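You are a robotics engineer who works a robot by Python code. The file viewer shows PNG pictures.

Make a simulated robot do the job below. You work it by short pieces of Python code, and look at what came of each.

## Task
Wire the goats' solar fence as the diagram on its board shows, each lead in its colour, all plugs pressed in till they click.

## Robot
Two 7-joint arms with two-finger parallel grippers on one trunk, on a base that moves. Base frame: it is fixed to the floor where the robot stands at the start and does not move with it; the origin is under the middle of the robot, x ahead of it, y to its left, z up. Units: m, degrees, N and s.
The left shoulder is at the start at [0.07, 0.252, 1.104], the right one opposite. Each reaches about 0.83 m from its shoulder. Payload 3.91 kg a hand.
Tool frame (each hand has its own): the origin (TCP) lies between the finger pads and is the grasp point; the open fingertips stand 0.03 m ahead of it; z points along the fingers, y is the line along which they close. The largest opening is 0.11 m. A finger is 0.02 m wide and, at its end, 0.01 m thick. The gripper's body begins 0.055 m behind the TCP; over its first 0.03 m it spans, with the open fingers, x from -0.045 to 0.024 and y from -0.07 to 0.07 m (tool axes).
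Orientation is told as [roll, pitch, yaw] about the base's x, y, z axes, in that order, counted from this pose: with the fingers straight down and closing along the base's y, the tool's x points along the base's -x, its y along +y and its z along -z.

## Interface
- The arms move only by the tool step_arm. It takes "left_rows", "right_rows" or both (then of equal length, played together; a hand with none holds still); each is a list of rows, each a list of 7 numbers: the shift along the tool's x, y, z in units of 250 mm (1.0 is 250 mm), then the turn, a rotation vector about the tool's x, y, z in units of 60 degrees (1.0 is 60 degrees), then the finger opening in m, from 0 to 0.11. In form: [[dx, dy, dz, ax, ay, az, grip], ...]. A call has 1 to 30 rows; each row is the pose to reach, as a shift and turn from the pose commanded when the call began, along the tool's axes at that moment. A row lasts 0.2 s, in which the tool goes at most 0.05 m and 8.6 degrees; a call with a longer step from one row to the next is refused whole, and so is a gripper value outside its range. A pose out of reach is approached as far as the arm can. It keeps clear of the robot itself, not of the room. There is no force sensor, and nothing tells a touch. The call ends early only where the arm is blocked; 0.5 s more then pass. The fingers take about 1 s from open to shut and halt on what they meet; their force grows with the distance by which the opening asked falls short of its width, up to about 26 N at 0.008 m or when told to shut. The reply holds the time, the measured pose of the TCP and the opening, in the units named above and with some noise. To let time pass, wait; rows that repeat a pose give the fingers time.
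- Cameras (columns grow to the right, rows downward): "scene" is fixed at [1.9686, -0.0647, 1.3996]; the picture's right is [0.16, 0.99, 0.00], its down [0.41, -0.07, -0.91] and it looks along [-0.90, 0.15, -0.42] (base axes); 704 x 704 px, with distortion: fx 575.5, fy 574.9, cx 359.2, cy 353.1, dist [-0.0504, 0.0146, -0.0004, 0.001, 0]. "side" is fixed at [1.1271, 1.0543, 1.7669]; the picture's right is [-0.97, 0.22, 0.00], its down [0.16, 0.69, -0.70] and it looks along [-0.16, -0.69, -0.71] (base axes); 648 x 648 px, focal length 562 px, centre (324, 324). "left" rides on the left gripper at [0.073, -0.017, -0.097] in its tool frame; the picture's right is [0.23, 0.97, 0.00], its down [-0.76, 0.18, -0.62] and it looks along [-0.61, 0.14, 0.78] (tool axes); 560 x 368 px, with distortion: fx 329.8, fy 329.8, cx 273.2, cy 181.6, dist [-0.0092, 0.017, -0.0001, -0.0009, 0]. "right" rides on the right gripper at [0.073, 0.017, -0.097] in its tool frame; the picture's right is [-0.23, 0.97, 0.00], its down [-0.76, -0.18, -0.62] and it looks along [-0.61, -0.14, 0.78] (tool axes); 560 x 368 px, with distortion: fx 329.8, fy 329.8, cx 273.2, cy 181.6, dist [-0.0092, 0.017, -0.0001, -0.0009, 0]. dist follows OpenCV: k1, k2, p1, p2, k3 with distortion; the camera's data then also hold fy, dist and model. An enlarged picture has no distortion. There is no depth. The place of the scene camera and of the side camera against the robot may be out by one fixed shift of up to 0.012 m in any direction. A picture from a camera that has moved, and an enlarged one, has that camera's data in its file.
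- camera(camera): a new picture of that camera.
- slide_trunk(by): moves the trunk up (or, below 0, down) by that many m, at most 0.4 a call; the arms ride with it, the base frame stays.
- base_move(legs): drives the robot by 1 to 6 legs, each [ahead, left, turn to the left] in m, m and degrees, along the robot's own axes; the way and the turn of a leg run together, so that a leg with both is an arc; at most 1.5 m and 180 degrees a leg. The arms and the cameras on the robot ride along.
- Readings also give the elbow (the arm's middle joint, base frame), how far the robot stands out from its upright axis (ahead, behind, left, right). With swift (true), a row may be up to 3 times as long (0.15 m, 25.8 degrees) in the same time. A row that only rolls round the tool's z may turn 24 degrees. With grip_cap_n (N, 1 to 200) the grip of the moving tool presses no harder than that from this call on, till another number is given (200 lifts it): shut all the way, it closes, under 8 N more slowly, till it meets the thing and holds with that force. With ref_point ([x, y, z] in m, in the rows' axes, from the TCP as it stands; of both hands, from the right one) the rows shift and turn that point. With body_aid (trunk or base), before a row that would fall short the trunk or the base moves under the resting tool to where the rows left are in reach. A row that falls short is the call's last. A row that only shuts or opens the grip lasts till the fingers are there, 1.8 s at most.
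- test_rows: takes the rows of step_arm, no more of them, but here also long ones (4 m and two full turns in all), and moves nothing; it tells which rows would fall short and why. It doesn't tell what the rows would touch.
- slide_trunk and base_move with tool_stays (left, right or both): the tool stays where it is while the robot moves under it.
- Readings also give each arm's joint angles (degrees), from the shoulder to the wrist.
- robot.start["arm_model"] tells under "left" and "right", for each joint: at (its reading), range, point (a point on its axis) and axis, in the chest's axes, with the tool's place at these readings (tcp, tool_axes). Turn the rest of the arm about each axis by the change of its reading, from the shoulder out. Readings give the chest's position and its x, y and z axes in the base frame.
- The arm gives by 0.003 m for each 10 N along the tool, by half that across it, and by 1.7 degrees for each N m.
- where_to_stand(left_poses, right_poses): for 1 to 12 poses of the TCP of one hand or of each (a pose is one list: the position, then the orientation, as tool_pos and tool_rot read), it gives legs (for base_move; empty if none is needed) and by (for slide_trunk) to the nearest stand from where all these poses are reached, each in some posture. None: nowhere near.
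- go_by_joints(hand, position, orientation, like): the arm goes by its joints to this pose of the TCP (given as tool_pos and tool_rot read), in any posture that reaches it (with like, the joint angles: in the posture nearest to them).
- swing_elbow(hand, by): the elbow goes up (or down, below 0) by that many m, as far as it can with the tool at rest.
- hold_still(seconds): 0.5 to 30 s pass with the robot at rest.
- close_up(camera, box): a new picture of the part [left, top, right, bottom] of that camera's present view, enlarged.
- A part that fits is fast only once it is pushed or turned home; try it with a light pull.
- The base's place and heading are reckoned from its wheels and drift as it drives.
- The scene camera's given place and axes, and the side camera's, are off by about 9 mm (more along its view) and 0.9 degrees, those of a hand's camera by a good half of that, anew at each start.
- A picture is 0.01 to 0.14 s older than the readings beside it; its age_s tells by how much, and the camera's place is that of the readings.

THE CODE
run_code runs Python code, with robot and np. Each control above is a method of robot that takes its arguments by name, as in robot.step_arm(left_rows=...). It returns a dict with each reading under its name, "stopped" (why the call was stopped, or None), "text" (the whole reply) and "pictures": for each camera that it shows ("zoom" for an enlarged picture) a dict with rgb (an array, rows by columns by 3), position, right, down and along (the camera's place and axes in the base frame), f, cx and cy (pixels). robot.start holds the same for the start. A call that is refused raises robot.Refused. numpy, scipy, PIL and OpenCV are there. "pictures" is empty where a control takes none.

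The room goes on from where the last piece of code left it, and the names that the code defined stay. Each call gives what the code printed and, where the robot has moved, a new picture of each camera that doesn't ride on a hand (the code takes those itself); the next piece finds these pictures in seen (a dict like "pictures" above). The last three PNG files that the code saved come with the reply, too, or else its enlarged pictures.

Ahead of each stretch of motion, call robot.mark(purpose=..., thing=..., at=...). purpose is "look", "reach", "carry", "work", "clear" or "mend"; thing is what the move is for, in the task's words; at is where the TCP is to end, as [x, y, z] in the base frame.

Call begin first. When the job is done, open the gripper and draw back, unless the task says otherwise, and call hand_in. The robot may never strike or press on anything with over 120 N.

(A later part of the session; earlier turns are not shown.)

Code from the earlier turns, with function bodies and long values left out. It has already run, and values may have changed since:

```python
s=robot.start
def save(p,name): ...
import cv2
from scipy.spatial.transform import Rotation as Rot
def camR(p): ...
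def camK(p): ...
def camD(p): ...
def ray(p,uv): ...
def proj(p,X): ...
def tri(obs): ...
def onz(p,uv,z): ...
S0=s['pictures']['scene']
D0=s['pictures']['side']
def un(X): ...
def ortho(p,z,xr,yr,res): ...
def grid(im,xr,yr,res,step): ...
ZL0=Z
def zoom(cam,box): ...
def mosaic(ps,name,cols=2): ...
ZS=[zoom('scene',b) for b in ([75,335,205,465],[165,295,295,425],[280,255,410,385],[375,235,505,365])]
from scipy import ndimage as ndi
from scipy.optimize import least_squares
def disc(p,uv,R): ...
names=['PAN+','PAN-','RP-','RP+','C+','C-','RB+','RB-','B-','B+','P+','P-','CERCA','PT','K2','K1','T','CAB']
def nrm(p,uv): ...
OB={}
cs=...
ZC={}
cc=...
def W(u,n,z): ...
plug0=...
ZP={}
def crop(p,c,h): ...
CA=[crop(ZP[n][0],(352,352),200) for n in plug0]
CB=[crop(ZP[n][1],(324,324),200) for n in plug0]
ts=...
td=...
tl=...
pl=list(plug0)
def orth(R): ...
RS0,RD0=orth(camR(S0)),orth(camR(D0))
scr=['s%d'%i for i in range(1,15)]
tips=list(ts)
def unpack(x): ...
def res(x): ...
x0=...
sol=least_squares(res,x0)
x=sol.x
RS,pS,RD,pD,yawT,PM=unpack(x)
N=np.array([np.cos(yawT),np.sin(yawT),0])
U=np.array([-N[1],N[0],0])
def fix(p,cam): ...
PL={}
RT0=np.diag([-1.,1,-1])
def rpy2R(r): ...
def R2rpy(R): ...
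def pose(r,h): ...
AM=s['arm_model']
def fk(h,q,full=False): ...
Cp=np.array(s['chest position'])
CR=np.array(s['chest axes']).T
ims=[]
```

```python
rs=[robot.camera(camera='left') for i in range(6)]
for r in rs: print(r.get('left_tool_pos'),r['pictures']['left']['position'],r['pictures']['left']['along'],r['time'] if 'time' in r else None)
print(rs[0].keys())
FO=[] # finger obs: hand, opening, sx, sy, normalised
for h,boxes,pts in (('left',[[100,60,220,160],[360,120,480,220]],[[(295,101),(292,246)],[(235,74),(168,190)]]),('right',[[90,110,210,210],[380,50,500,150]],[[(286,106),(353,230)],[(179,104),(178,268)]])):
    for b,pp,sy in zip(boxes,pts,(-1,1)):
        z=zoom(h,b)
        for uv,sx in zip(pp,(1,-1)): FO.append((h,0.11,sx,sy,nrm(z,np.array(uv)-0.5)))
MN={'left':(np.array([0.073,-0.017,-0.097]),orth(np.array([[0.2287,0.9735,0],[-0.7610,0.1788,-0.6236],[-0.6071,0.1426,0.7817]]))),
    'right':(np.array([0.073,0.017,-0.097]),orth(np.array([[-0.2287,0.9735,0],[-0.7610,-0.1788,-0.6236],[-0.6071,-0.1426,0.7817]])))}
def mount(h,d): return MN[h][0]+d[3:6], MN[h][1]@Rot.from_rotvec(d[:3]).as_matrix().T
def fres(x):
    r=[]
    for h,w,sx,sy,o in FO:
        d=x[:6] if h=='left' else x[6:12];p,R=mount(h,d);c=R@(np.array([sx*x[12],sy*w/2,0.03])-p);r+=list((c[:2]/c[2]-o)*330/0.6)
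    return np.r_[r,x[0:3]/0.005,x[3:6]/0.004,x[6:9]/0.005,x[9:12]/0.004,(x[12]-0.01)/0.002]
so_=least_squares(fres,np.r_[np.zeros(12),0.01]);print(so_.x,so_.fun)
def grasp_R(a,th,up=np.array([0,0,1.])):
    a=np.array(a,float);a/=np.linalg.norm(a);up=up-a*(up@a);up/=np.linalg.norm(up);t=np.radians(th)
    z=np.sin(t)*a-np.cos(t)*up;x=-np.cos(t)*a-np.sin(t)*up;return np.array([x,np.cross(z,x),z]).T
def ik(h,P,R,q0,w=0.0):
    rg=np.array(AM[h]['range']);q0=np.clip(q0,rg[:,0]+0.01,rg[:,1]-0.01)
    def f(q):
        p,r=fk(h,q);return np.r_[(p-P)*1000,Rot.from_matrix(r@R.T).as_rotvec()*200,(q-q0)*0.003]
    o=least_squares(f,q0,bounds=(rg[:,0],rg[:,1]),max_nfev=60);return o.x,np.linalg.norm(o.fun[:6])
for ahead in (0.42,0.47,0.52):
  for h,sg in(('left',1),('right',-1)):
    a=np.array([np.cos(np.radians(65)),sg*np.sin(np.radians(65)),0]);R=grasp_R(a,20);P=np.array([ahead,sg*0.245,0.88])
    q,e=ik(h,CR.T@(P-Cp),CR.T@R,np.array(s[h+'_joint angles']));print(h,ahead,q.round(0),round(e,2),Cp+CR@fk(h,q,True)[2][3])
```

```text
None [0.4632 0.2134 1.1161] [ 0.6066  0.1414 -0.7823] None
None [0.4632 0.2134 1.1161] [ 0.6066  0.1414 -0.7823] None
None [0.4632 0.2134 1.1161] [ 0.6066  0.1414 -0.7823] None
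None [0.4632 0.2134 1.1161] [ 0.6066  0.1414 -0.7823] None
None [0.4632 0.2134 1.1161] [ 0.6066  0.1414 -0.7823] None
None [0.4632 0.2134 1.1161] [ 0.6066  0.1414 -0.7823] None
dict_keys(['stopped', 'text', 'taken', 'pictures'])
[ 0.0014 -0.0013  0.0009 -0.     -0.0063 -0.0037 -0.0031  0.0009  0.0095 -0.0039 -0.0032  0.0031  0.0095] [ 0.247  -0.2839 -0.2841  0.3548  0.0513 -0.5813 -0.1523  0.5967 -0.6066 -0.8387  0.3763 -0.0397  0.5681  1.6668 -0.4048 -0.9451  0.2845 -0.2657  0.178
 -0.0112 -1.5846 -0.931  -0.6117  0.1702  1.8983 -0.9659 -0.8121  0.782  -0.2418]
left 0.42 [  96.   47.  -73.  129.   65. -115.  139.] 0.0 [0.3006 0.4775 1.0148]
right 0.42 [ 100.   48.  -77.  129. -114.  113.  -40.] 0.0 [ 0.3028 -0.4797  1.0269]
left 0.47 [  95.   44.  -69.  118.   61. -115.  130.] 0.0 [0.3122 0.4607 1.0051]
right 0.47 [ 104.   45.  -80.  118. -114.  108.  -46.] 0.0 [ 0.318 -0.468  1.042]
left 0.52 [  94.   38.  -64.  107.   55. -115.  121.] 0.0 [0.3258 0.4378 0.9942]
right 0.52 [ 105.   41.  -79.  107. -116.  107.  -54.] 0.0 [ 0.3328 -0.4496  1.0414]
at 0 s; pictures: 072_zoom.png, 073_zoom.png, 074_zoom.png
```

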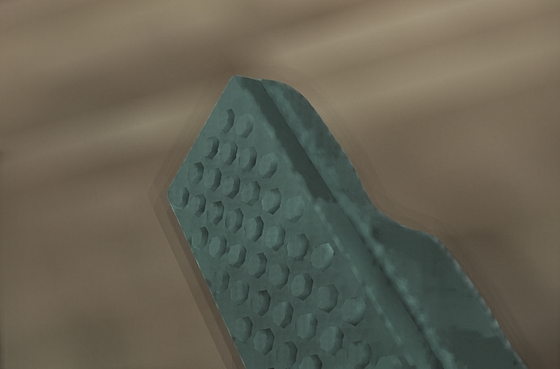

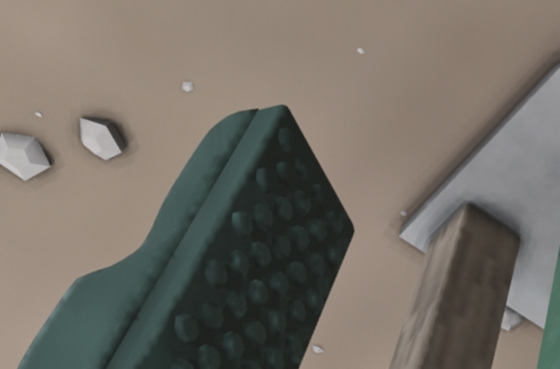

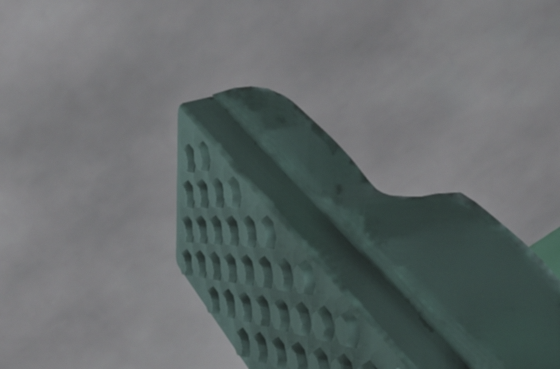

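```python
DM={'left':so_.x[:6].copy(),'right':so_.x[6:12].copy()}
def toolpose(p,h):
    R=orth(camR(p)).T@MN[h][1];return np.array(p['position'])-R@MN[h][0],R
def cal(p,h):
    P,R=toolpose(p,h);m,Rm=mount(h,DM[h]);q=dict(p);q['position']=P+R@m;q['right'],q['down'],q['along']=Rm@R.T;q['tool']=(P,R);q['hand']=h;return q
def meas(h): return toolpose(robot.camera(camera=h)['pictures'][h],h)
CMD={};GR={'left':0.11,'right':0.11}
def sync(hs=('left','right')):
    for h in hs: CMD[h]=meas(h)
sync();print(CMD)
from scipy.interpolate import PchipInterpolator
from scipy.spatial.transform import RotationSpline
def path(start,wps,M=400,blend=0.03):
    # polyline through poses with rounded corners, sampled densely; returns P, R, grip, effort
    Ps=[start[0]]+[w[0] for w in wps];Rs=[start[1]]+[w[1] for w in wps];Gs=[start[2]]+[w[2] for w in wps]
    L=[0]
    for i in range(1,len(Ps)):
        L.append(L[-1]+max(np.linalg.norm(Ps[i]-Ps[i-1]),Rot.from_matrix(Rs[i]@Rs[i-1].T).magnitude()*0.33,1e-4))
    L=np.array(L);t=np.linspace(0,L[-1],M)
    P=np.array([np.interp(t,L,np.array(Ps)[:,k]) for k in range(3)]).T
    from scipy.spatial.transform import Slerp
    Q=Slerp(L,Rot.from_matrix(np.array(Rs)))(np.clip(t,0,L[-1])).as_quat()
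    for i in range(1,M):
        if Q[i]@Q[i-1]<0:Q[i]*=-1
    G=np.interp(t,L,Gs)
    if len(wps)>1 and blend>0:
        k=int(min(M//4,blend/(L[-1]/M)))
        if k>0:
            def sm(A):
                B=np.r_[2*A[0]-A[k:0:-1],A,2*A[-1]-A[-2:-k-2:-1]];return np.array([np.convolve(B[:,j],np.ones(2*k+1)/(2*k+1),'valid') for j in range(A.shape[1])]).T
            P=sm(P);Q=sm(Q)
    return P,Rot.from_quat(Q),G,L[-1]
def ease(n):
    v=np.ones(n)
    if n>=3: v[0]=0.55;v[-1]=0.45
    if n>=6: v[0]=0.4;v[1]=0.8;v[-1]=0.3;v[-2]=0.7
    return np.cumsum(v)/v.sum(),v.max()/v.sum()
def mkrows(plan,v=0.04,n=None,blend=0.03):
    ph={h:path((CMD[h][0],CMD[h][1],GR[h]),w,blend=blend) for h,w in plan.items()}
    if n is None:
        n=1
        while max(p[3] for p in ph.values())*ease(n)[1]>v:n+=1
    out={}
    for h,(P,R,G,L) in ph.items():
        rows=[];P0,R0=CMD[h]
        for f in ease(n)[0]:
            x=f*(len(P)-1);i=min(int(x),len(P)-2);a=x-i;p=P[i]*(1-a)+P[i+1]*a;r=R[i]*Rot.from_rotvec(a*(R[i].inv()*R[i+1]).as_rotvec());g=G[i]*(1-a)+G[i+1]*a
            rows.append([float(c) for c in np.r_[R0.T@(p-P0)/0.25,np.degrees(Rot.from_matrix(R0.T@r.as_matrix()).as_rotvec())/60,np.clip(g,0,0.11)]])
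        out[h+'_rows']=rows
    return out
def test(plan,**k):
    r=robot.test_rows(**mkrows(plan,**k));print(r['text']);return r
LAST=s
def go(plan,v=0.04,n=None,blend=0.03,quiet=False,**k):
    global LAST
    rows=mkrows(plan,v,n,blend);r=robot.step_arm(**rows,**k);LAST=r
    for h,w in plan.items(): CMD[h]=(np.array(w[-1][0]),np.array(w[-1][1]));GR[h]=w[-1][2]
    if r['stopped']: print('STOPPED',r['stopped'],r['text'])
    if not quiet:
        for h in plan:
            p,R=pose(r,h);print(h,'t',r['time'],'err mm',((p-CMD[h][0])*1000).round(1),'deg',np.degrees(Rot.from_matrix(R@CMD[h][1].T).magnitude()).round(1),'w',r[h+'_grip_width'],'q',r[h+'_joint angles'])
    return r
def dirv(d): return np.array([np.cos(np.radians(d)),np.sin(np.radians(d)),0])
plan={'left':[(np.array([0.47,0.225,1.01]),grasp_R(dirv(10),5),0.10),(np.array([0.42,0.235,0.96]),grasp_R(dirv(65),20),0.07)],'right':[(np.array([0.42,-0.235,0.96]),grasp_R(dirv(-65),20),0.07)]}
r=test(plan);print(r.keys())
```

```text
{'left': (array([0.5361, 0.2302, 1.019 ]), array([[-1.    ,  0.0007, -0.0007],
       [ 0.0007,  1.    , -0.001 ],
       [ 0.0007, -0.001 , -1.    ]])), 'right': (array([ 0.344 , -0.1252,  1.0682]), array([[-1.    , -0.0008,  0.0002],
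       [-0.0008,  1.    , -0.0013],
       [-0.0002, -0.0013, -1.    ]]))}
every row is in reach
dict_keys(['stopped', 'text', 'every row is in reach', 'pictures'])
at 0 s; pictures: scene, side
```

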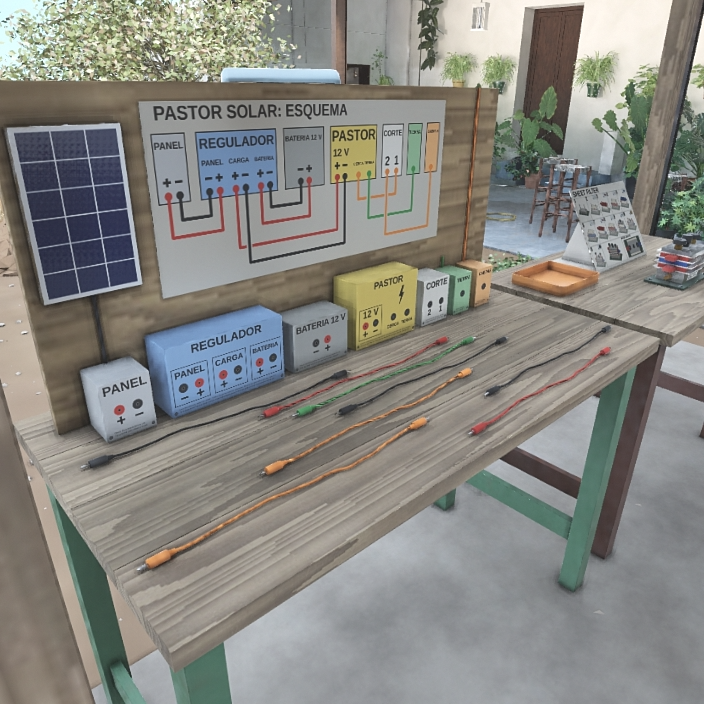

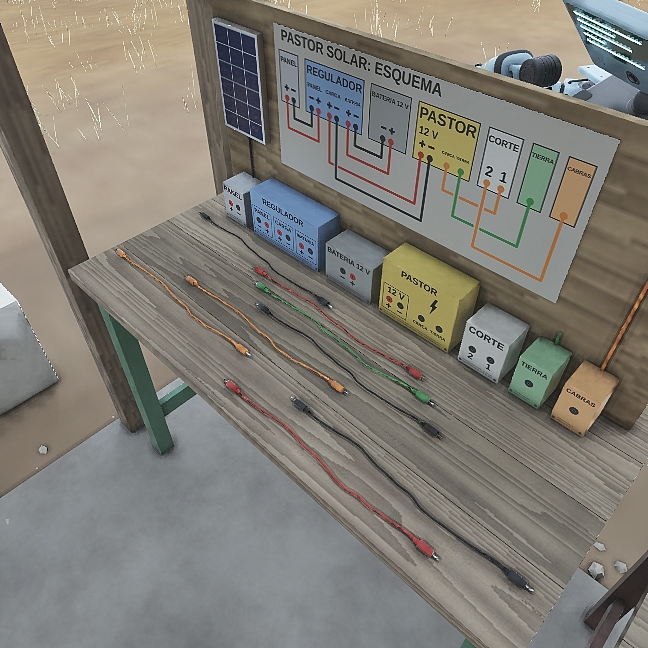

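```python
robot.mark(purpose='reach',thing='red lead behind the board',at=[float(c) for c in W(-0.14,0.52,0.96)])
go(plan)
def hv(h): return cal(robot.close_up(camera=h,box=[0,0,560,368])['pictures']['zoom'],h)
def hc(h): return cal(robot.camera(camera=h)['pictures'][h],h)
V1={h:hc(h) for h in('left','right')}
def base(r=None): return np.array((r or LAST)['robot x, y, heading'],float)
def leg(frm,to):
    th=np.radians((to[2]-frm[2]+180)%360-180);a=np.radians(frm[2]);d=np.array(to[:2])-np.array(frm[:2])
    d=np.array([[np.cos(a),np.sin(a)],[-np.sin(a),np.cos(a)]])@d
    V=np.eye(2) if abs(th)<1e-6 else np.array([[np.sin(th),np.cos(th)-1],[1-np.cos(th),np.sin(th)]])/th
    d=np.linalg.solve(V,d);return [float(d[0]),float(d[1]),float(np.degrees(th))]
tg=np.r_[W(-0.375,0.10,0)[:2],np.degrees(yawT)];lg=leg(base(),tg);print(lg,tg)
LAST=robot.base_move(legs=[lg]);print(LAST['text']);sync()
V2={h:hc(h) for h in('left','right')}
mosaic([V1['left'],V1['right'],V2['left'],V2['right']],'a.png')
```

```text
left t 3.1 err mm [ 0.  -2.1  0.9] deg 0.1 w 0.0704 q [133.0, 46.6, -97.9, 128.4, 87.2, -102.4, 145.0]
right t 3.1 err mm [ 1.4 -0.5 -1.1] deg 0.3 w 0.0701 q [132.9, 46.9, -98.1, 128.8, -93.3, 102.1, -34.7]
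[0.20182846505702887, -0.3352024680600257, 33.25570631487887] [ 0.2893 -0.2587 33.2557]
time: 6.4
left_tool_pos: [0.5131, 0.1689, 0.9624]
left_tool_rot: [0.1, -19.9, 96.8]
left_grip_width: 0.0704
left_joint angles: [133.0, 46.6, -97.8, 128.4, 87.2, -102.4, 145.0]
left_elbow: [0.2965, 0.3163, 1.157]
right_tool_pos: [0.7605, -0.2296, 0.9584]
right_tool_rot: [0.2, -19.9, -33.2]
right_grip_width: 0.0701
right_joint angles: [132.9, 46.9, -98.1, 128.7, -93.2, 102.1, -34.9]
right_elbow: [0.7933, -0.4867, 1.1567]
trunk travel left (down, up): [-0.367, 0.147]
robot x, y, heading: [0.2808, -0.2512, 31.7]
stands out: [0.473, 0.301, 0.54, 0.543]
chest position: [0.3265, -0.2231, 1.1112]
chest axes: [[0.7373, 0.4609, -0.4939], [-0.5298, 0.8482, 0.0006], [0.4192, 0.2612, 0.8695]]
at 6 s; pictures: scene, side, a.png
```

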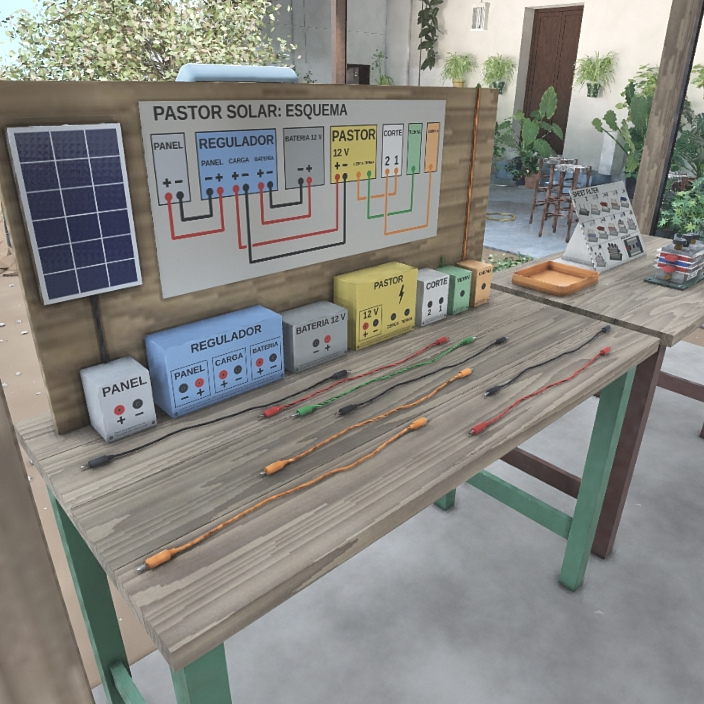

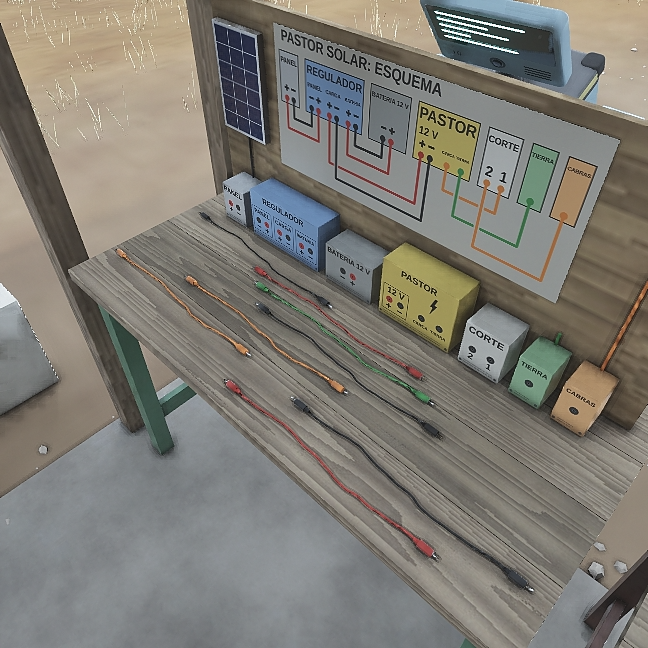

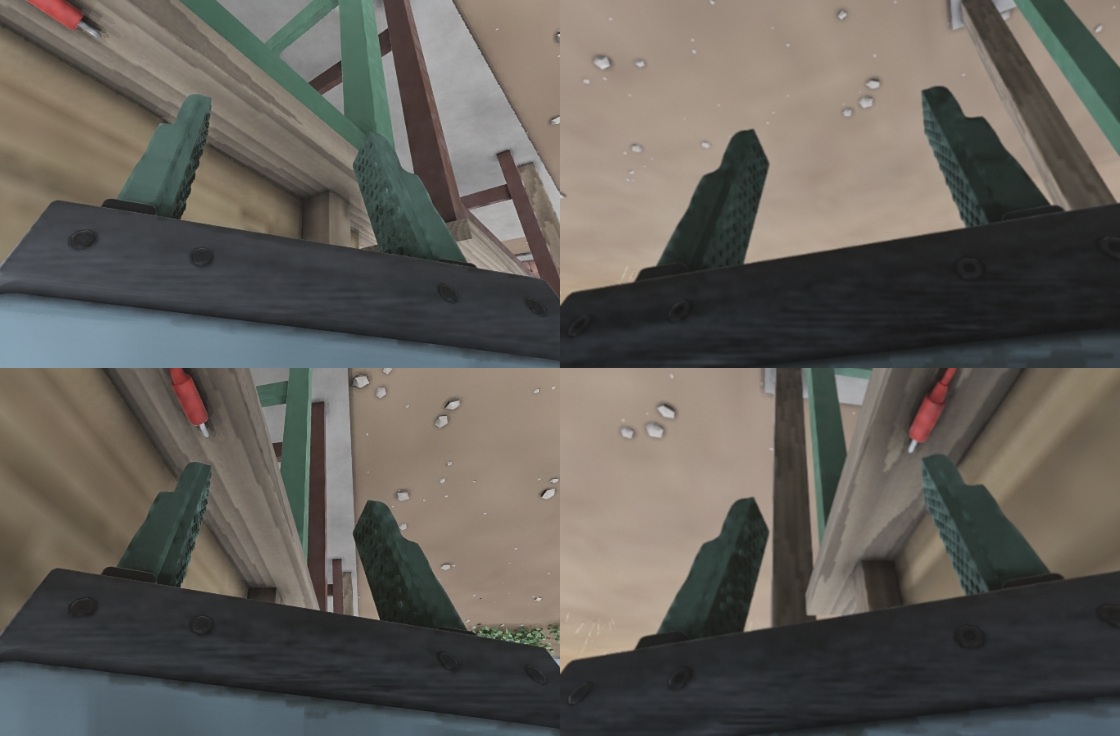

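```python
from scipy.optimize import minimize
DIM=dict(rp=0.002,Lp=0.014,rb=0.007,Lb=0.028,rc=0.005,Lc=0.010,rt=0.003)
def sil(p,tip,a,D=None,parts='all'):
    # silhouette points (3D) and points just outside, for plug with tip and pin direction a
    D=D or DIM;C=np.array(p['position']);v=C-tip;al=v@a;w=v-a*al;dw=np.linalg.norm(w);e1=w/dw;e2=np.cross(a,e1);P=[];Q=[];T=[]
    def side(s0,s1,r0,r1,n,tag):
        for t in np.linspace(0,1,n):
            s_=s0+(s1-s0)*t;r=r0+(r1-r0)*t;c=min(r/dw,0.99);sn=np.sqrt(1-c*c)
            for sg in(-1,1):
                m=e1*c+sg*e2*sn;X=tip-a*s_+m*r;P.append(X);Q.append(X+m*0.001);T.append(tag)
    def arc(s_,r,sgn,n,tag):
        facing=(al+s_)*sgn>0   # end face visible
        for ph in np.radians(np.linspace(-65,65,n)):
            m=(-e1 if facing else e1)*np.cos(ph)+e2*np.sin(ph)
            if facing and abs(np.sin(ph))*r<(D['rp'] if sgn>0 else D['rc'])*1.15: continue
            X=tip-a*s_+m*r;P.append(X);Q.append(X+m*0.0005+a*sgn*0.0007);T.append(tag)
    side(D['Lp']+0.002,D['Lp']+D['Lb']-0.002,D['rb'],D['rb'],12,'body')
    arc(D['Lp']+0.0003,D['rb']-0.0003,1,13,'front');arc(D['Lp']+D['Lb']-0.0003,D['rb']-0.0003,-1,13,'back')
    hid=max(0,-(al+D['Lp'])/dw)*D['rb']
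    s1=max(0.004,D['Lp']-hid-0.0008);side(0.003,s1,D['rp'],D['rp'],5,'pin')
    vd=v/np.linalg.norm(v);ap=a-vd*(a@vd);ap/=np.linalg.norm(ap)
    for ph in np.radians([-40,-20,0,20,40]):
        m=ap*np.cos(ph)+e2*np.sin(ph);X=tip-a*0.0015+m*0.0015;P.append(X);Q.append(X+m*0.001);T.append('tip')
    s0=D['Lp']+D['Lb'];side(s0+0.004,s0+D['Lc']-0.001,D['rc']+(D['rt']-D['rc'])*0.4,D['rc']+(D['rt']-D['rc'])*0.9,4,'cone')
    return np.array(P),np.array(Q),np.array(T)
def pj(p,X):
    c=(np.atleast_2d(X)-p['position'])@camR(p).T
    if 'dist' in p: return proj(p,X)
    return c[:,:2]/c[:,2:]*p['f']+np.array([p['cx'],p['cy']])
def smooth(p,sg):
    k='_sm%.1f'%sg
    if k not in p: p[k]=cv2.GaussianBlur(cv2.cvtColor(np.array(p['rgb']).astype(np.float32)/255,cv2.COLOR_RGB2Lab),(0,0),sg)
    return p[k]
def samp(im,uv): return np.stack([ndi.map_coordinates(im[...,k],[uv[:,1],uv[:,0]],order=1,mode='nearest') for k in range(3)],1)
def escore(p,tip,a,sg,D=None,use=None):
    P,Q,T=sil(p,tip,a,D)
    if use is not None: m=np.isin(T,use);P,Q=P[m],Q[m]
    u=pj(p,P);n=pj(p,Q)-u;n/=np.linalg.norm(n,axis=1)[:,None]+1e-9;im=smooth(p,sg)
    d=np.linalg.norm(samp(im,u+n*sg*1.2)-samp(im,u-n*sg*1.2),axis=1);return np.mean(np.sqrt(d+1))
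def overlay(p,tip,a,D=None,im=None,col=(0,255,255)):
    im=np.array(p['rgb']).astype(np.uint8).copy() if im is None else im
    for u in pj(p,sil(p,tip,a,D)[0]): cv2.circle(im,(int(round(u[0])),int(round(u[1]))),1,col,-1)
    return im
# size from fixed-camera views
sel=['Br','Cr','Er','Fr','Hr','El','Cl'];views=[]
for n in sel:
    k=pl.index(n);vs=[fix(CB[k],'side')]+([fix(CA[k],'scene')] if n in ts else []);a,b=PL[n];d=W(*a)-W(*b);views.append([vs,W(*a),np.arctan2(d[1],d[0])])
keys=['rp','Lp','rb','Lb']
for it in range(3):
    for v_ in views:
        f=lambda x:-sum(escore(p,v_[1]+np.array([x[0],x[1],x[3]])*1e-3,dirv(np.degrees(v_[2])+x[2]),1.5) for p in v_[0])+(x[3]**2*(5 if len(v_[0])==1 else 0))
        o=minimize(f,np.zeros(4),method='Nelder-Mead',options=dict(initial_simplex=np.r_[np.zeros((1,4)),np.eye(4)*0.7],xatol=0.03,fatol=1e-3));v_[1]=v_[1]+o.x[[0,1,3]]*1e-3;v_[2]+=np.radians(o.x[2])
    def f(x):
        D=dict(DIM);[D.__setitem__(k,DIM[k]+x[i]*1e-3) for i,k in enumerate(keys)]
        return -sum(escore(p,v_[1]+dirv(np.degrees(v_[2]))*x[4]*1e-3,dirv(np.degrees(v_[2])),1.5,D) for v_ in views for p in v_[0])
    o=minimize(f,np.zeros(5),method='Nelder-Mead',options=dict(initial_simplex=np.r_[np.zeros((1,5)),np.eye(5)*0.5],xatol=0.03,fatol=1e-3))
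    for i,k in enumerate(keys):DIM[k]+=o.x[i]*1e-3
    for v_ in views: v_[1]=v_[1]+dirv(np.degrees(v_[2]))*o.x[4]*1e-3
    print(DIM)
for v_ in views: print(un(v_[1]),np.degrees(v_[2]-yawT))
mosaic([cv2.resize(overlay(p,v_[1],dirv(np.degrees(v_[2])))[80:320,60:340],None,fx=1.5,fy=1.5) for v_ in views[:5] for p in v_[0]],'a.png',3)
def hz(h,c,half):
    c=np.array(c,float);hx=half;hy=half*368/560;c[0]=np.clip(c[0],hx,560-hx);c[1]=np.clip(c[1],hy,368-hy)
    return cal(zoom(h,np.round([c[0]-hx,c[1]-hy,c[0]+hx,c[1]+hy])),h)
B1={'left':hz('left',(190,50),80),'right':hz('right',(372,55),80)}
F7=[hz('left',(195,120),60),hz('left',(372,150),60),hz('right',(190,150),60),hz('right',(375,110),60)]
mosaic([B1['left'],B1['right']]+F7,'b.png')
```

```text
{'rp': np.float64(0.0015468230135015635), 'Lp': np.float64(0.013198327338912307), 'rb': np.float64(0.006367286480526629), 'Lb': np.float64(0.02826878128578278), 'rc': 0.005, 'Lc': 0.01, 'rt': 0.003}
{'rp': np.float64(0.001505647860216675), 'Lp': np.float64(0.013228574541936041), 'rb': np.float64(0.006322961861176082), 'Lb': np.float64(0.028133836312198405), 'rc': 0.005, 'Lc': 0.01, 'rt': 0.003}
{'rp': np.float64(0.0015126130751593548), 'Lp': np.float64(0.013263094438286443), 'rb': np.float64(0.0063192577275658105), 'Lb': np.float64(0.028097430289935683), 'rc': 0.005, 'Lc': 0.01, 'rt': 0.003}
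[-0.1054  0.8328  0.8528] 90.86302296713495
[-0.0564  0.8735  0.8526] 90.44328159781409
[-0.1997  0.9744  0.8526] 90.96244595534753
[-0.423   1.0447  0.8526] 90.00803388167058
[0.1363 1.1223 0.8528] 90.72009997253824
[-0.7478  0.9825  0.8527] -89.46672536384087
[-0.6045  0.8757  0.8528] -90.047143951666
at 6 s; pictures: a.png, b.png
```

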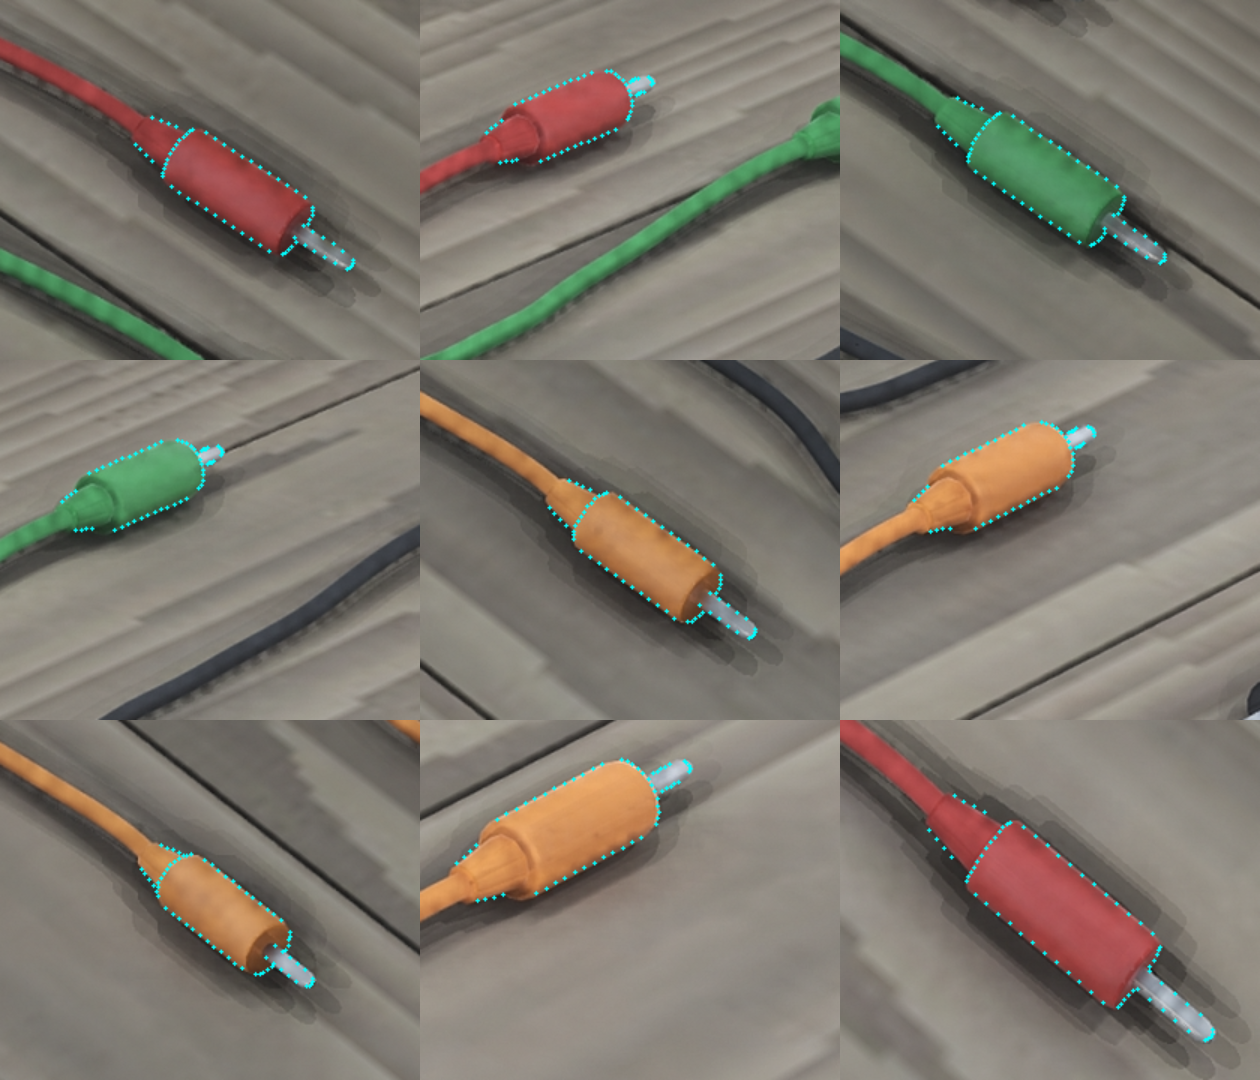

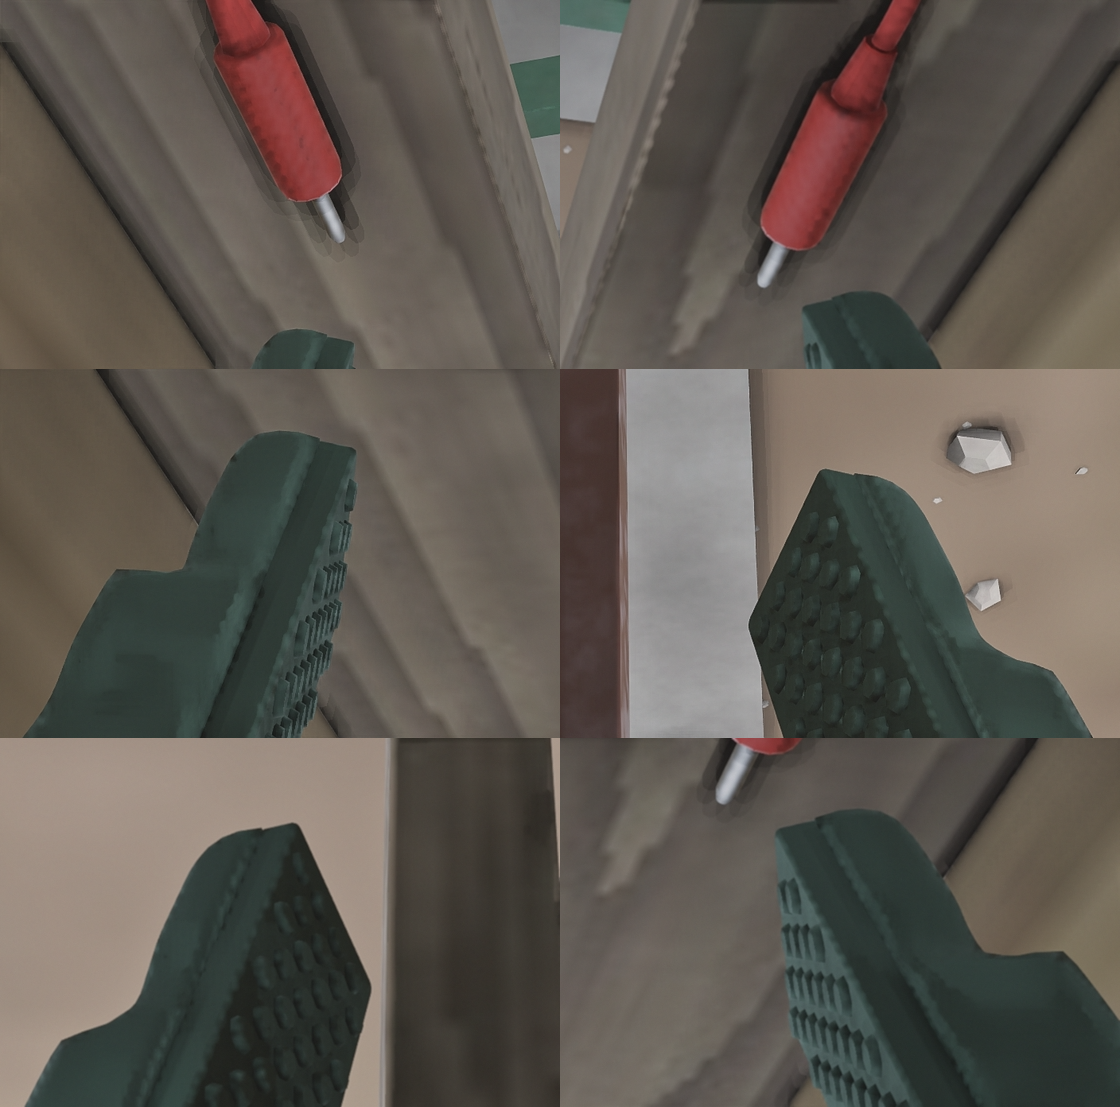

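```python
DIM.update(rp=0.0016,Lp=0.0133,rb=0.00635,Lb=0.028,rc=0.0044,rt=0.0027)
for h,z,sx,sy,uv in (('left',F7[0],1,-1,(357,80)),('left',F7[1],1,1,(261,100)),('left',F7[1],-1,1,(189,257)),('right',F7[2],1,-1,(297,85)),('right',F7[2],-1,-1,(371,250)),('right',F7[3],1,1,(216,91))):
    FO.append((h,0.0702,sx,sy,nrm(z,np.array(uv)-0.5)))
so_=least_squares(fres,np.r_[np.zeros(12),0.01]);print(so_.x,so_.fun.round(1))
DM={'left':so_.x[:6].copy(),'right':so_.x[6:12].copy()}
def recal(p):
    P,R=p['tool'];m,Rm=mount(p['hand'],DM[p['hand']]);p['position']=P+R@m;p['right'],p['down'],p['along']=Rm@R.T;return p
def nm(f,n,step,**k):
    return minimize(f,np.zeros(n),method='Nelder-Mead',options=dict(initial_simplex=np.r_[np.zeros((1,n)),np.diag(np.ones(n)*step)],xatol=0.02,fatol=2e-4,maxfev=700))
def fitflat(ps,tip,yaw,freez=False,sgs=(4,2,1.3)):
    tip=np.array(tip,float)
    for sg in sgs:
        vd=(tip-ps[0]['position']);vd=vd/abs(vd[2])
        def dec(x): return tip+(np.array([x[0],x[1],0])+(vd*x[3]*2 if freez else 0))*1e-3,yaw+x[2]*2
        def f(x):
            t,y=dec(x);return -sum(escore(p,t,dirv(y),sg) for p in ps)
        o=nm(f,4 if freez else 3,sg*0.4);tip,yaw=dec(o.x)
    return tip,yaw,-o.fun/len(ps)
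HP={}
for h,uv,uv2 in(('left',(341,241),(243,35)),('right',(202,286),(292,100))):
    p=recal(B1[h]);t=onz(p,uv,0.853);d=t-onz(p,uv2,0.856);y=np.degrees(np.arctan2(d[1],d[0]))
    t,y,sc=fitflat([p],t,y,True);HP[h]=(t,y);print(h,un(t),y-np.degrees(yawT),sc)
p=cal(ZL0,'left');t=onz(p,(354,139),0.853);t,y,sc=fitflat([p],t,np.degrees(yawT)+90,True);print('start',un(t),y-np.degrees(yawT),sc)
mosaic([overlay(B1[h],HP[h][0],dirv(HP[h][1])) for h in HP]+[overlay(p,t,dirv(y))],'a.png')
for h,uvs in(('left',[(0,44),(213,360),(435,0),(555,365)]),('right',[(560,62),(366,345),(138,0),(20,368)])):
    print(h,[un(onz(B1[h],uv,HP[h][0][2]-0.0063)).round(4) for uv in uvs])
# box heights
for n,k,uv in(('pastor',2,(412,867-704)),('reg',1,(1336-704,110)),('bat',2,(365,995-704))):
    o,d=ray(fix(ZS[k],'scene'),uv);X=o+d*(0.7353-o@N)/(d@N);print(n,un(X))
```

```text
[ 0.0025 -0.0012  0.0005 -0.0001 -0.0062 -0.0034 -0.0033  0.0009  0.01   -0.004  -0.0032  0.0033  0.0095] [-0.2 -0.1 -0.7  0.7  0.5  0.1  0.1  1.4 -1.2 -0.9 -0.   0.1  0.8  1.1 -0.2 -1.2  1.2  0.1 -0.3 -0.8 -0.9 -1.3  0.5 -0.5  0.7 -0.1 -0.7  1.2  0.5 -0.2  0.1
 -0.  -1.5 -0.8 -0.7  0.2  2.  -1.  -0.8  0.8 -0.2]
left [-0.1073  0.5928  0.8445] 88.84432507389988 4.40140962600708
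right [-0.6585  0.5833  0.8459] -90.52010448909584 4.593708038330078
start [-0.1097  0.5885  0.847 ] 89.39468783479637 4.7678728103637695
left [array([-0.1541,  0.64  ,  0.8382]), array([-0.0757,  0.6407,  0.8382]), array([-0.1456,  0.5598,  0.8382]), array([-0.0604,  0.5613,  0.8382])]
right [array([-0.6079,  0.6326,  0.8396]), array([-0.6762,  0.632 ,  0.8396]), array([-0.6081,  0.553 ,  0.8396]), array([-0.6914,  0.5545,  0.8396])]
pastor [-0.3207  0.7353  1.0057]
reg [-0.5196  0.7353  0.9859]
bat [-0.3456  0.7353  0.957 ]
at 6 s; pictures: a.png
```

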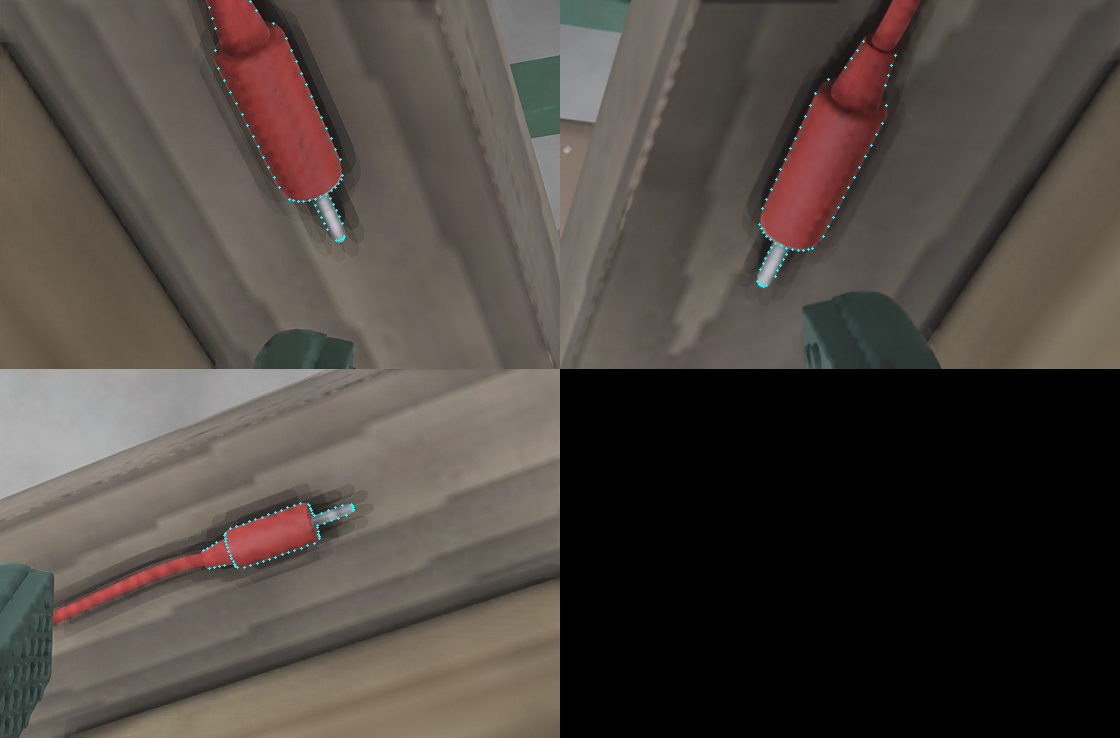

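```python
TH=20;SG=0.031
def gpose(tip,yaw,ztab,dyaw=0,rake=0,th=TH,clear=0.0005):
    a=dirv(yaw);G=np.array(tip)-a*SG;R=grasp_R(dirv(yaw+dyaw),th);t=np.radians(th)
    zt=ztab+clear+0.03*np.cos(t)+0.0095*np.sin(t);G[2]=ztab+DIM['rb'];g=(zt-G[2])/np.cos(t)
    P=G-R[:,2]*g
    if rake: y=R[:,1]*np.sign(R[:,1]@N);P=P-y*rake
    return P,R
ZT=0.839
GP={h:gpose(HP[h][0],HP[h][1],ZT,-25*sg,0.012) for h,sg in(('left',1),('right',-1))}
Z_=np.array([0,0,1.])
plan={h:[(GP[h][0]+Z_*0.035-N*0.004,GP[h][1],0.055)] for h in GP}
print({h:un(plan[h][0][0]) for h in plan});test(plan,v=0.025)
robot.mark(purpose='reach',thing='plugs of the red lead behind the board',at=[float(c) for c in GP['left'][0]])
go(plan,v=0.025)
def lookat(h,X,half=70):
    p=hc(h);return hz(h,proj(p,X)[0],half),p
B2={};FV={}
for h in GP:
    B2[h],FV[h]=lookat(h,HP[h][0]-dirv(HP[h][1])*0.025,90)
    t,y,sc=fitflat([B2[h]],HP[h][0],HP[h][1],True,sgs=(8,4,2,1.3));print(h,'single',un(t),y-np.degrees(yawT),sc)
    t1=HP[h][0]-dirv(HP[h][1])*0.025;t2=t-dirv(y)*0.025
    X,e=tri([(B1[h],pj(B1[h],t1)[0]),(B2[h],pj(B2[h],t2)[0])]);print('tri',un(X),e)
    HP[h]=(t,y)
mosaic([FV['left'],FV['right']]+[overlay(B2[h],HP[h][0],dirv(HP[h][1])) for h in HP],'a.png')
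```

```text
{'left': array([-0.1414,  0.5733,  0.9059]), 'right': array([-0.624 ,  0.5648,  0.9059])}
every row is in reach
left t 8.3 err mm [-3.1 -2.5  1.2] deg 0.1 w 0.0551 q [126.3, 43.4, -101.1, 118.3, 78.2, -97.3, 139.6]
right t 8.3 err mm [-3.  -1.3  0.9] deg 0.4 w 0.0549 q [126.7, 45.9, -101.7, 118.5, -102.6, 96.6, -43.5]
left single [-0.1089  0.5914  0.8466] 88.83435609942707 4.5547661781311035
tri [-0.1337  0.591   0.8467] [0.00019777267610742068, 0.00019777267610740303]
right single [-0.66    0.5827  0.8452] -90.64895214999865 4.425755023956299
tri [-0.6302  0.5808  0.8509] [5.647320334072568e-05, 5.647320334039638e-05]
at 8 s; pictures: scene, side, a.png
```

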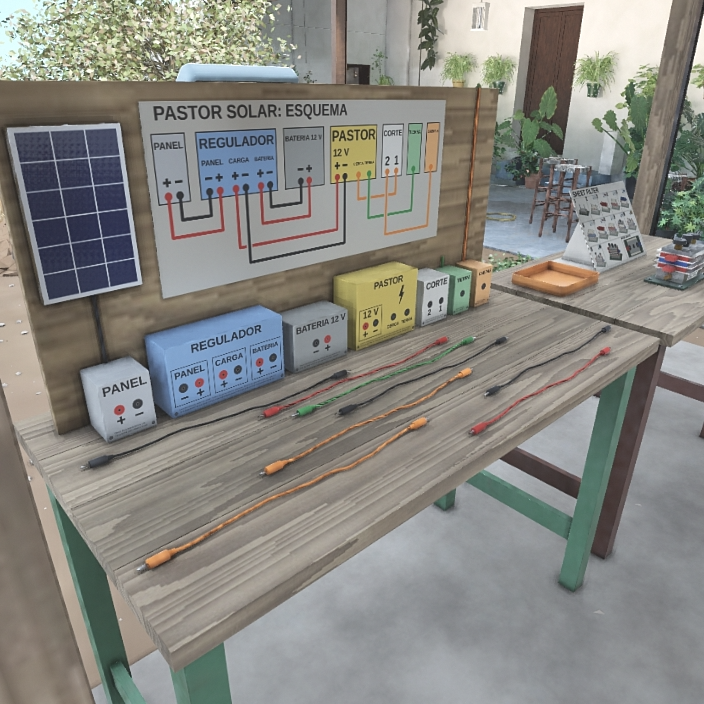

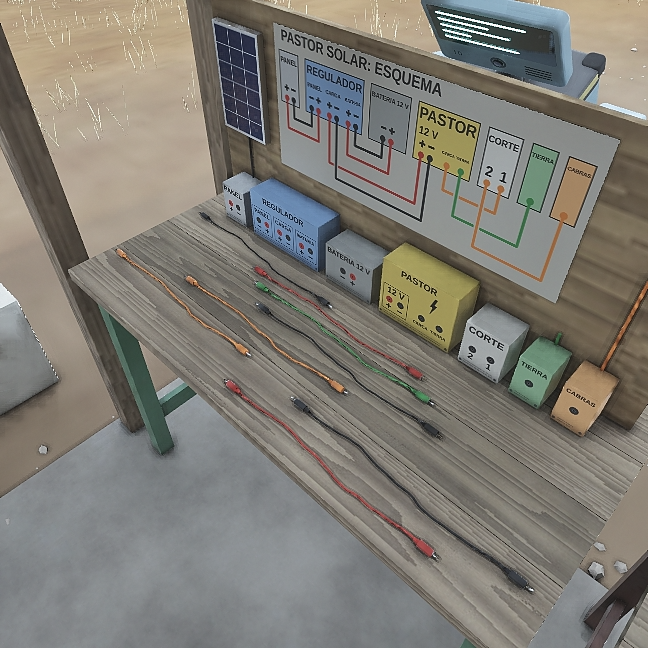

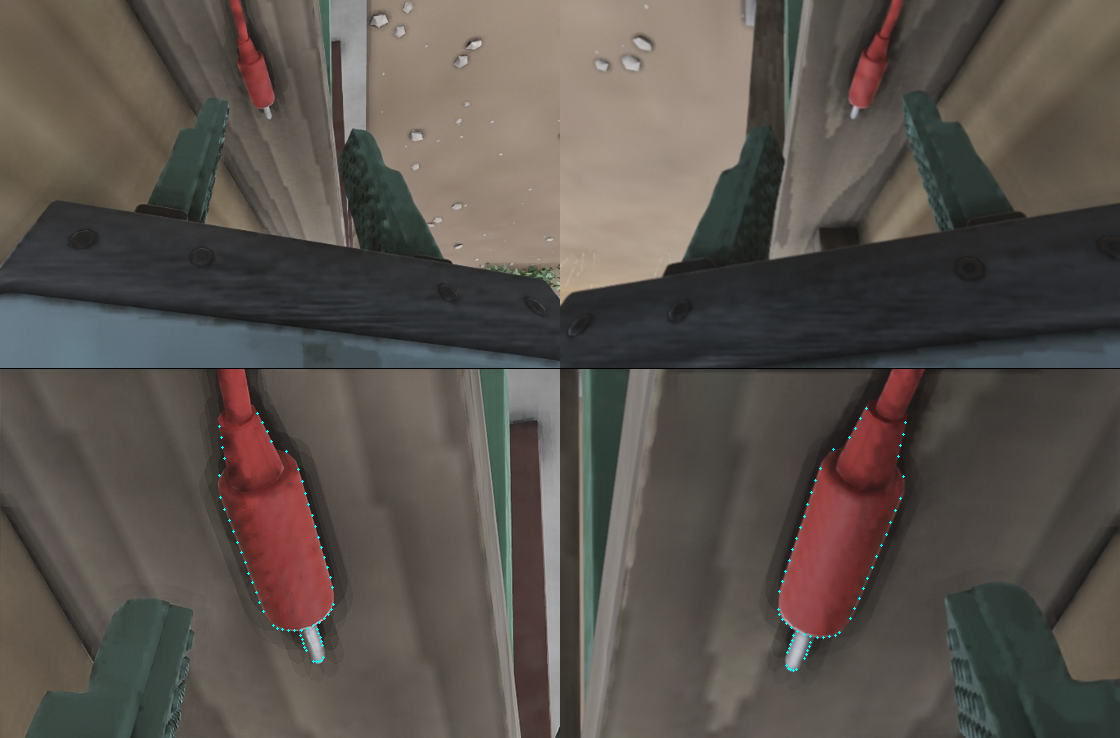

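```python
print(LAST['text'])
for h in GP:
    P,R=meas(h);print(h,un(P),un(P-CMD[h][0])*1000,np.degrees(Rot.from_matrix(R@CMD[h][1].T).as_rotvec()))
    Cp1=np.array(LAST['chest position']);CR1=np.array(LAST['chest axes']).T
    print('fk',un(Cp1+CR1@fk(h,LAST[h+'_joint angles'])[0]),'V2',un(V2[h]['tool'][0]),'B1',un(B1[h]['tool'][0]),'B2',un(B2[h]['tool'][0]))
```

```text
time: 8.3
left_tool_pos: [0.5539, 0.1936, 0.9071]
left_tool_rot: [-0.1, -20.0, 97.1]
left_grip_width: 0.0551
left_joint angles: [126.3, 43.4, -101.1, 118.3, 78.2, -97.3, 139.6]
left_elbow: [0.3174, 0.3121, 1.13]
right_tool_pos: [0.8115, -0.2134, 0.9068]
right_tool_rot: [-0.2, -20.3, -32.3]
right_grip_width: 0.0549
right_joint angles: [126.7, 45.9, -101.7, 118.5, -102.6, 96.6, -43.5]
right_elbow: [0.7981, -0.483, 1.1274]
left joints allow a turn about the tool's z of: [310.0, -30.0]
right joints allow a turn about the tool's z of: [220.0, -130.0]
trunk travel left (down, up): [-0.367, 0.147]
robot x, y, heading: [0.2804, -0.251, 31.7]
stands out: [0.525, 0.302, 0.528, 0.54]
chest position: [0.3241, -0.2238, 1.1126]
chest axes: [[0.738, 0.4604, -0.4933], [-0.5293, 0.8484, 0.0], [0.4185, 0.2611, 0.8698]]
left [-0.1402  0.5697  0.9072] [ 1.2432 -3.6591  1.2837] [ 0.2089 -0.1071 -0.0913]
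fk [-0.1409  0.5704  0.9072] V2 [-0.1392  0.5216  0.9602] B1 [-0.1392  0.5216  0.9602] B2 [-0.1402  0.5697  0.9072]
right [-0.6248  0.5623  0.9063] [-0.8119 -2.5244  0.3431] [-0.174  -0.0423 -0.0138]
fk [-0.624   0.5622  0.9071] V2 [-0.6089  0.5117  0.9577] B1 [-0.6089  0.5117  0.9577] B2 [-0.6248  0.5623  0.9063]
at 8 s; pictures: none, as the robot has not moved
```

```python
sync();ZT=0.840
GP={h:gpose(HP[h][0],HP[h][1],ZT,-25*sg,0.012) for h,sg in(('left',1),('right',-1))}
go({h:[(GP[h][0],GP[h][1],0.052)] for h in GP},v=0.013)
for h in GP:
    P,R=meas(h);print(h,un(P),un(P-CMD[h][0])*1000,np.degrees(Rot.from_matrix(R@CMD[h][1].T).as_rotvec()))
FV={h:hc(h) for h in GP}
def grip(hs,ws,**k):
    global LAST
    r=robot.step_arm(**{h+'_rows':[[0,0,0,0,0,0,float(w)] for w in ws] for h in hs},**k);LAST=r
    for h in hs: GR[h]=ws[-1]
    print('grip',[r[h+'_grip_width'] for h in hs],r['stopped'],r['time']);return r
ok=all(np.linalg.norm(meas(h)[0]-CMD[h][0])<0.003 for h in GP)
if ok: grip(['left','right'],[0.036,0.022,0.0])
B3={h:hz(h,(290,135),90) for h in GP}
mosaic([FV['left'],FV['right'],B3['left'],B3['right']],'a.png')
```

```text
left t 9.7 err mm [1.8 0.4 0.2] deg 0.6 w 0.052 q [123.5, 42.1, -103.8, 115.8, 74.9, -93.7, 140.1]
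right t 9.7 err mm [0.6 1.4 2.4] deg 0.2 w 0.0529 q [124.3, 45.1, -104.6, 116.4, -106.1, 92.8, -43.3]
left [-0.1423  0.5774  0.872 ] [0.5984 1.4891 0.0316] [-0.3258  0.0285  0.4433]
right [-0.6251  0.5704  0.8733] [0.3112 2.1276 1.3906] [ 0.0972 -0.0224 -0.0397]
grip [0.0116, 0.0121] None 11.4
at 11 s; pictures: scene, side, a.png
```

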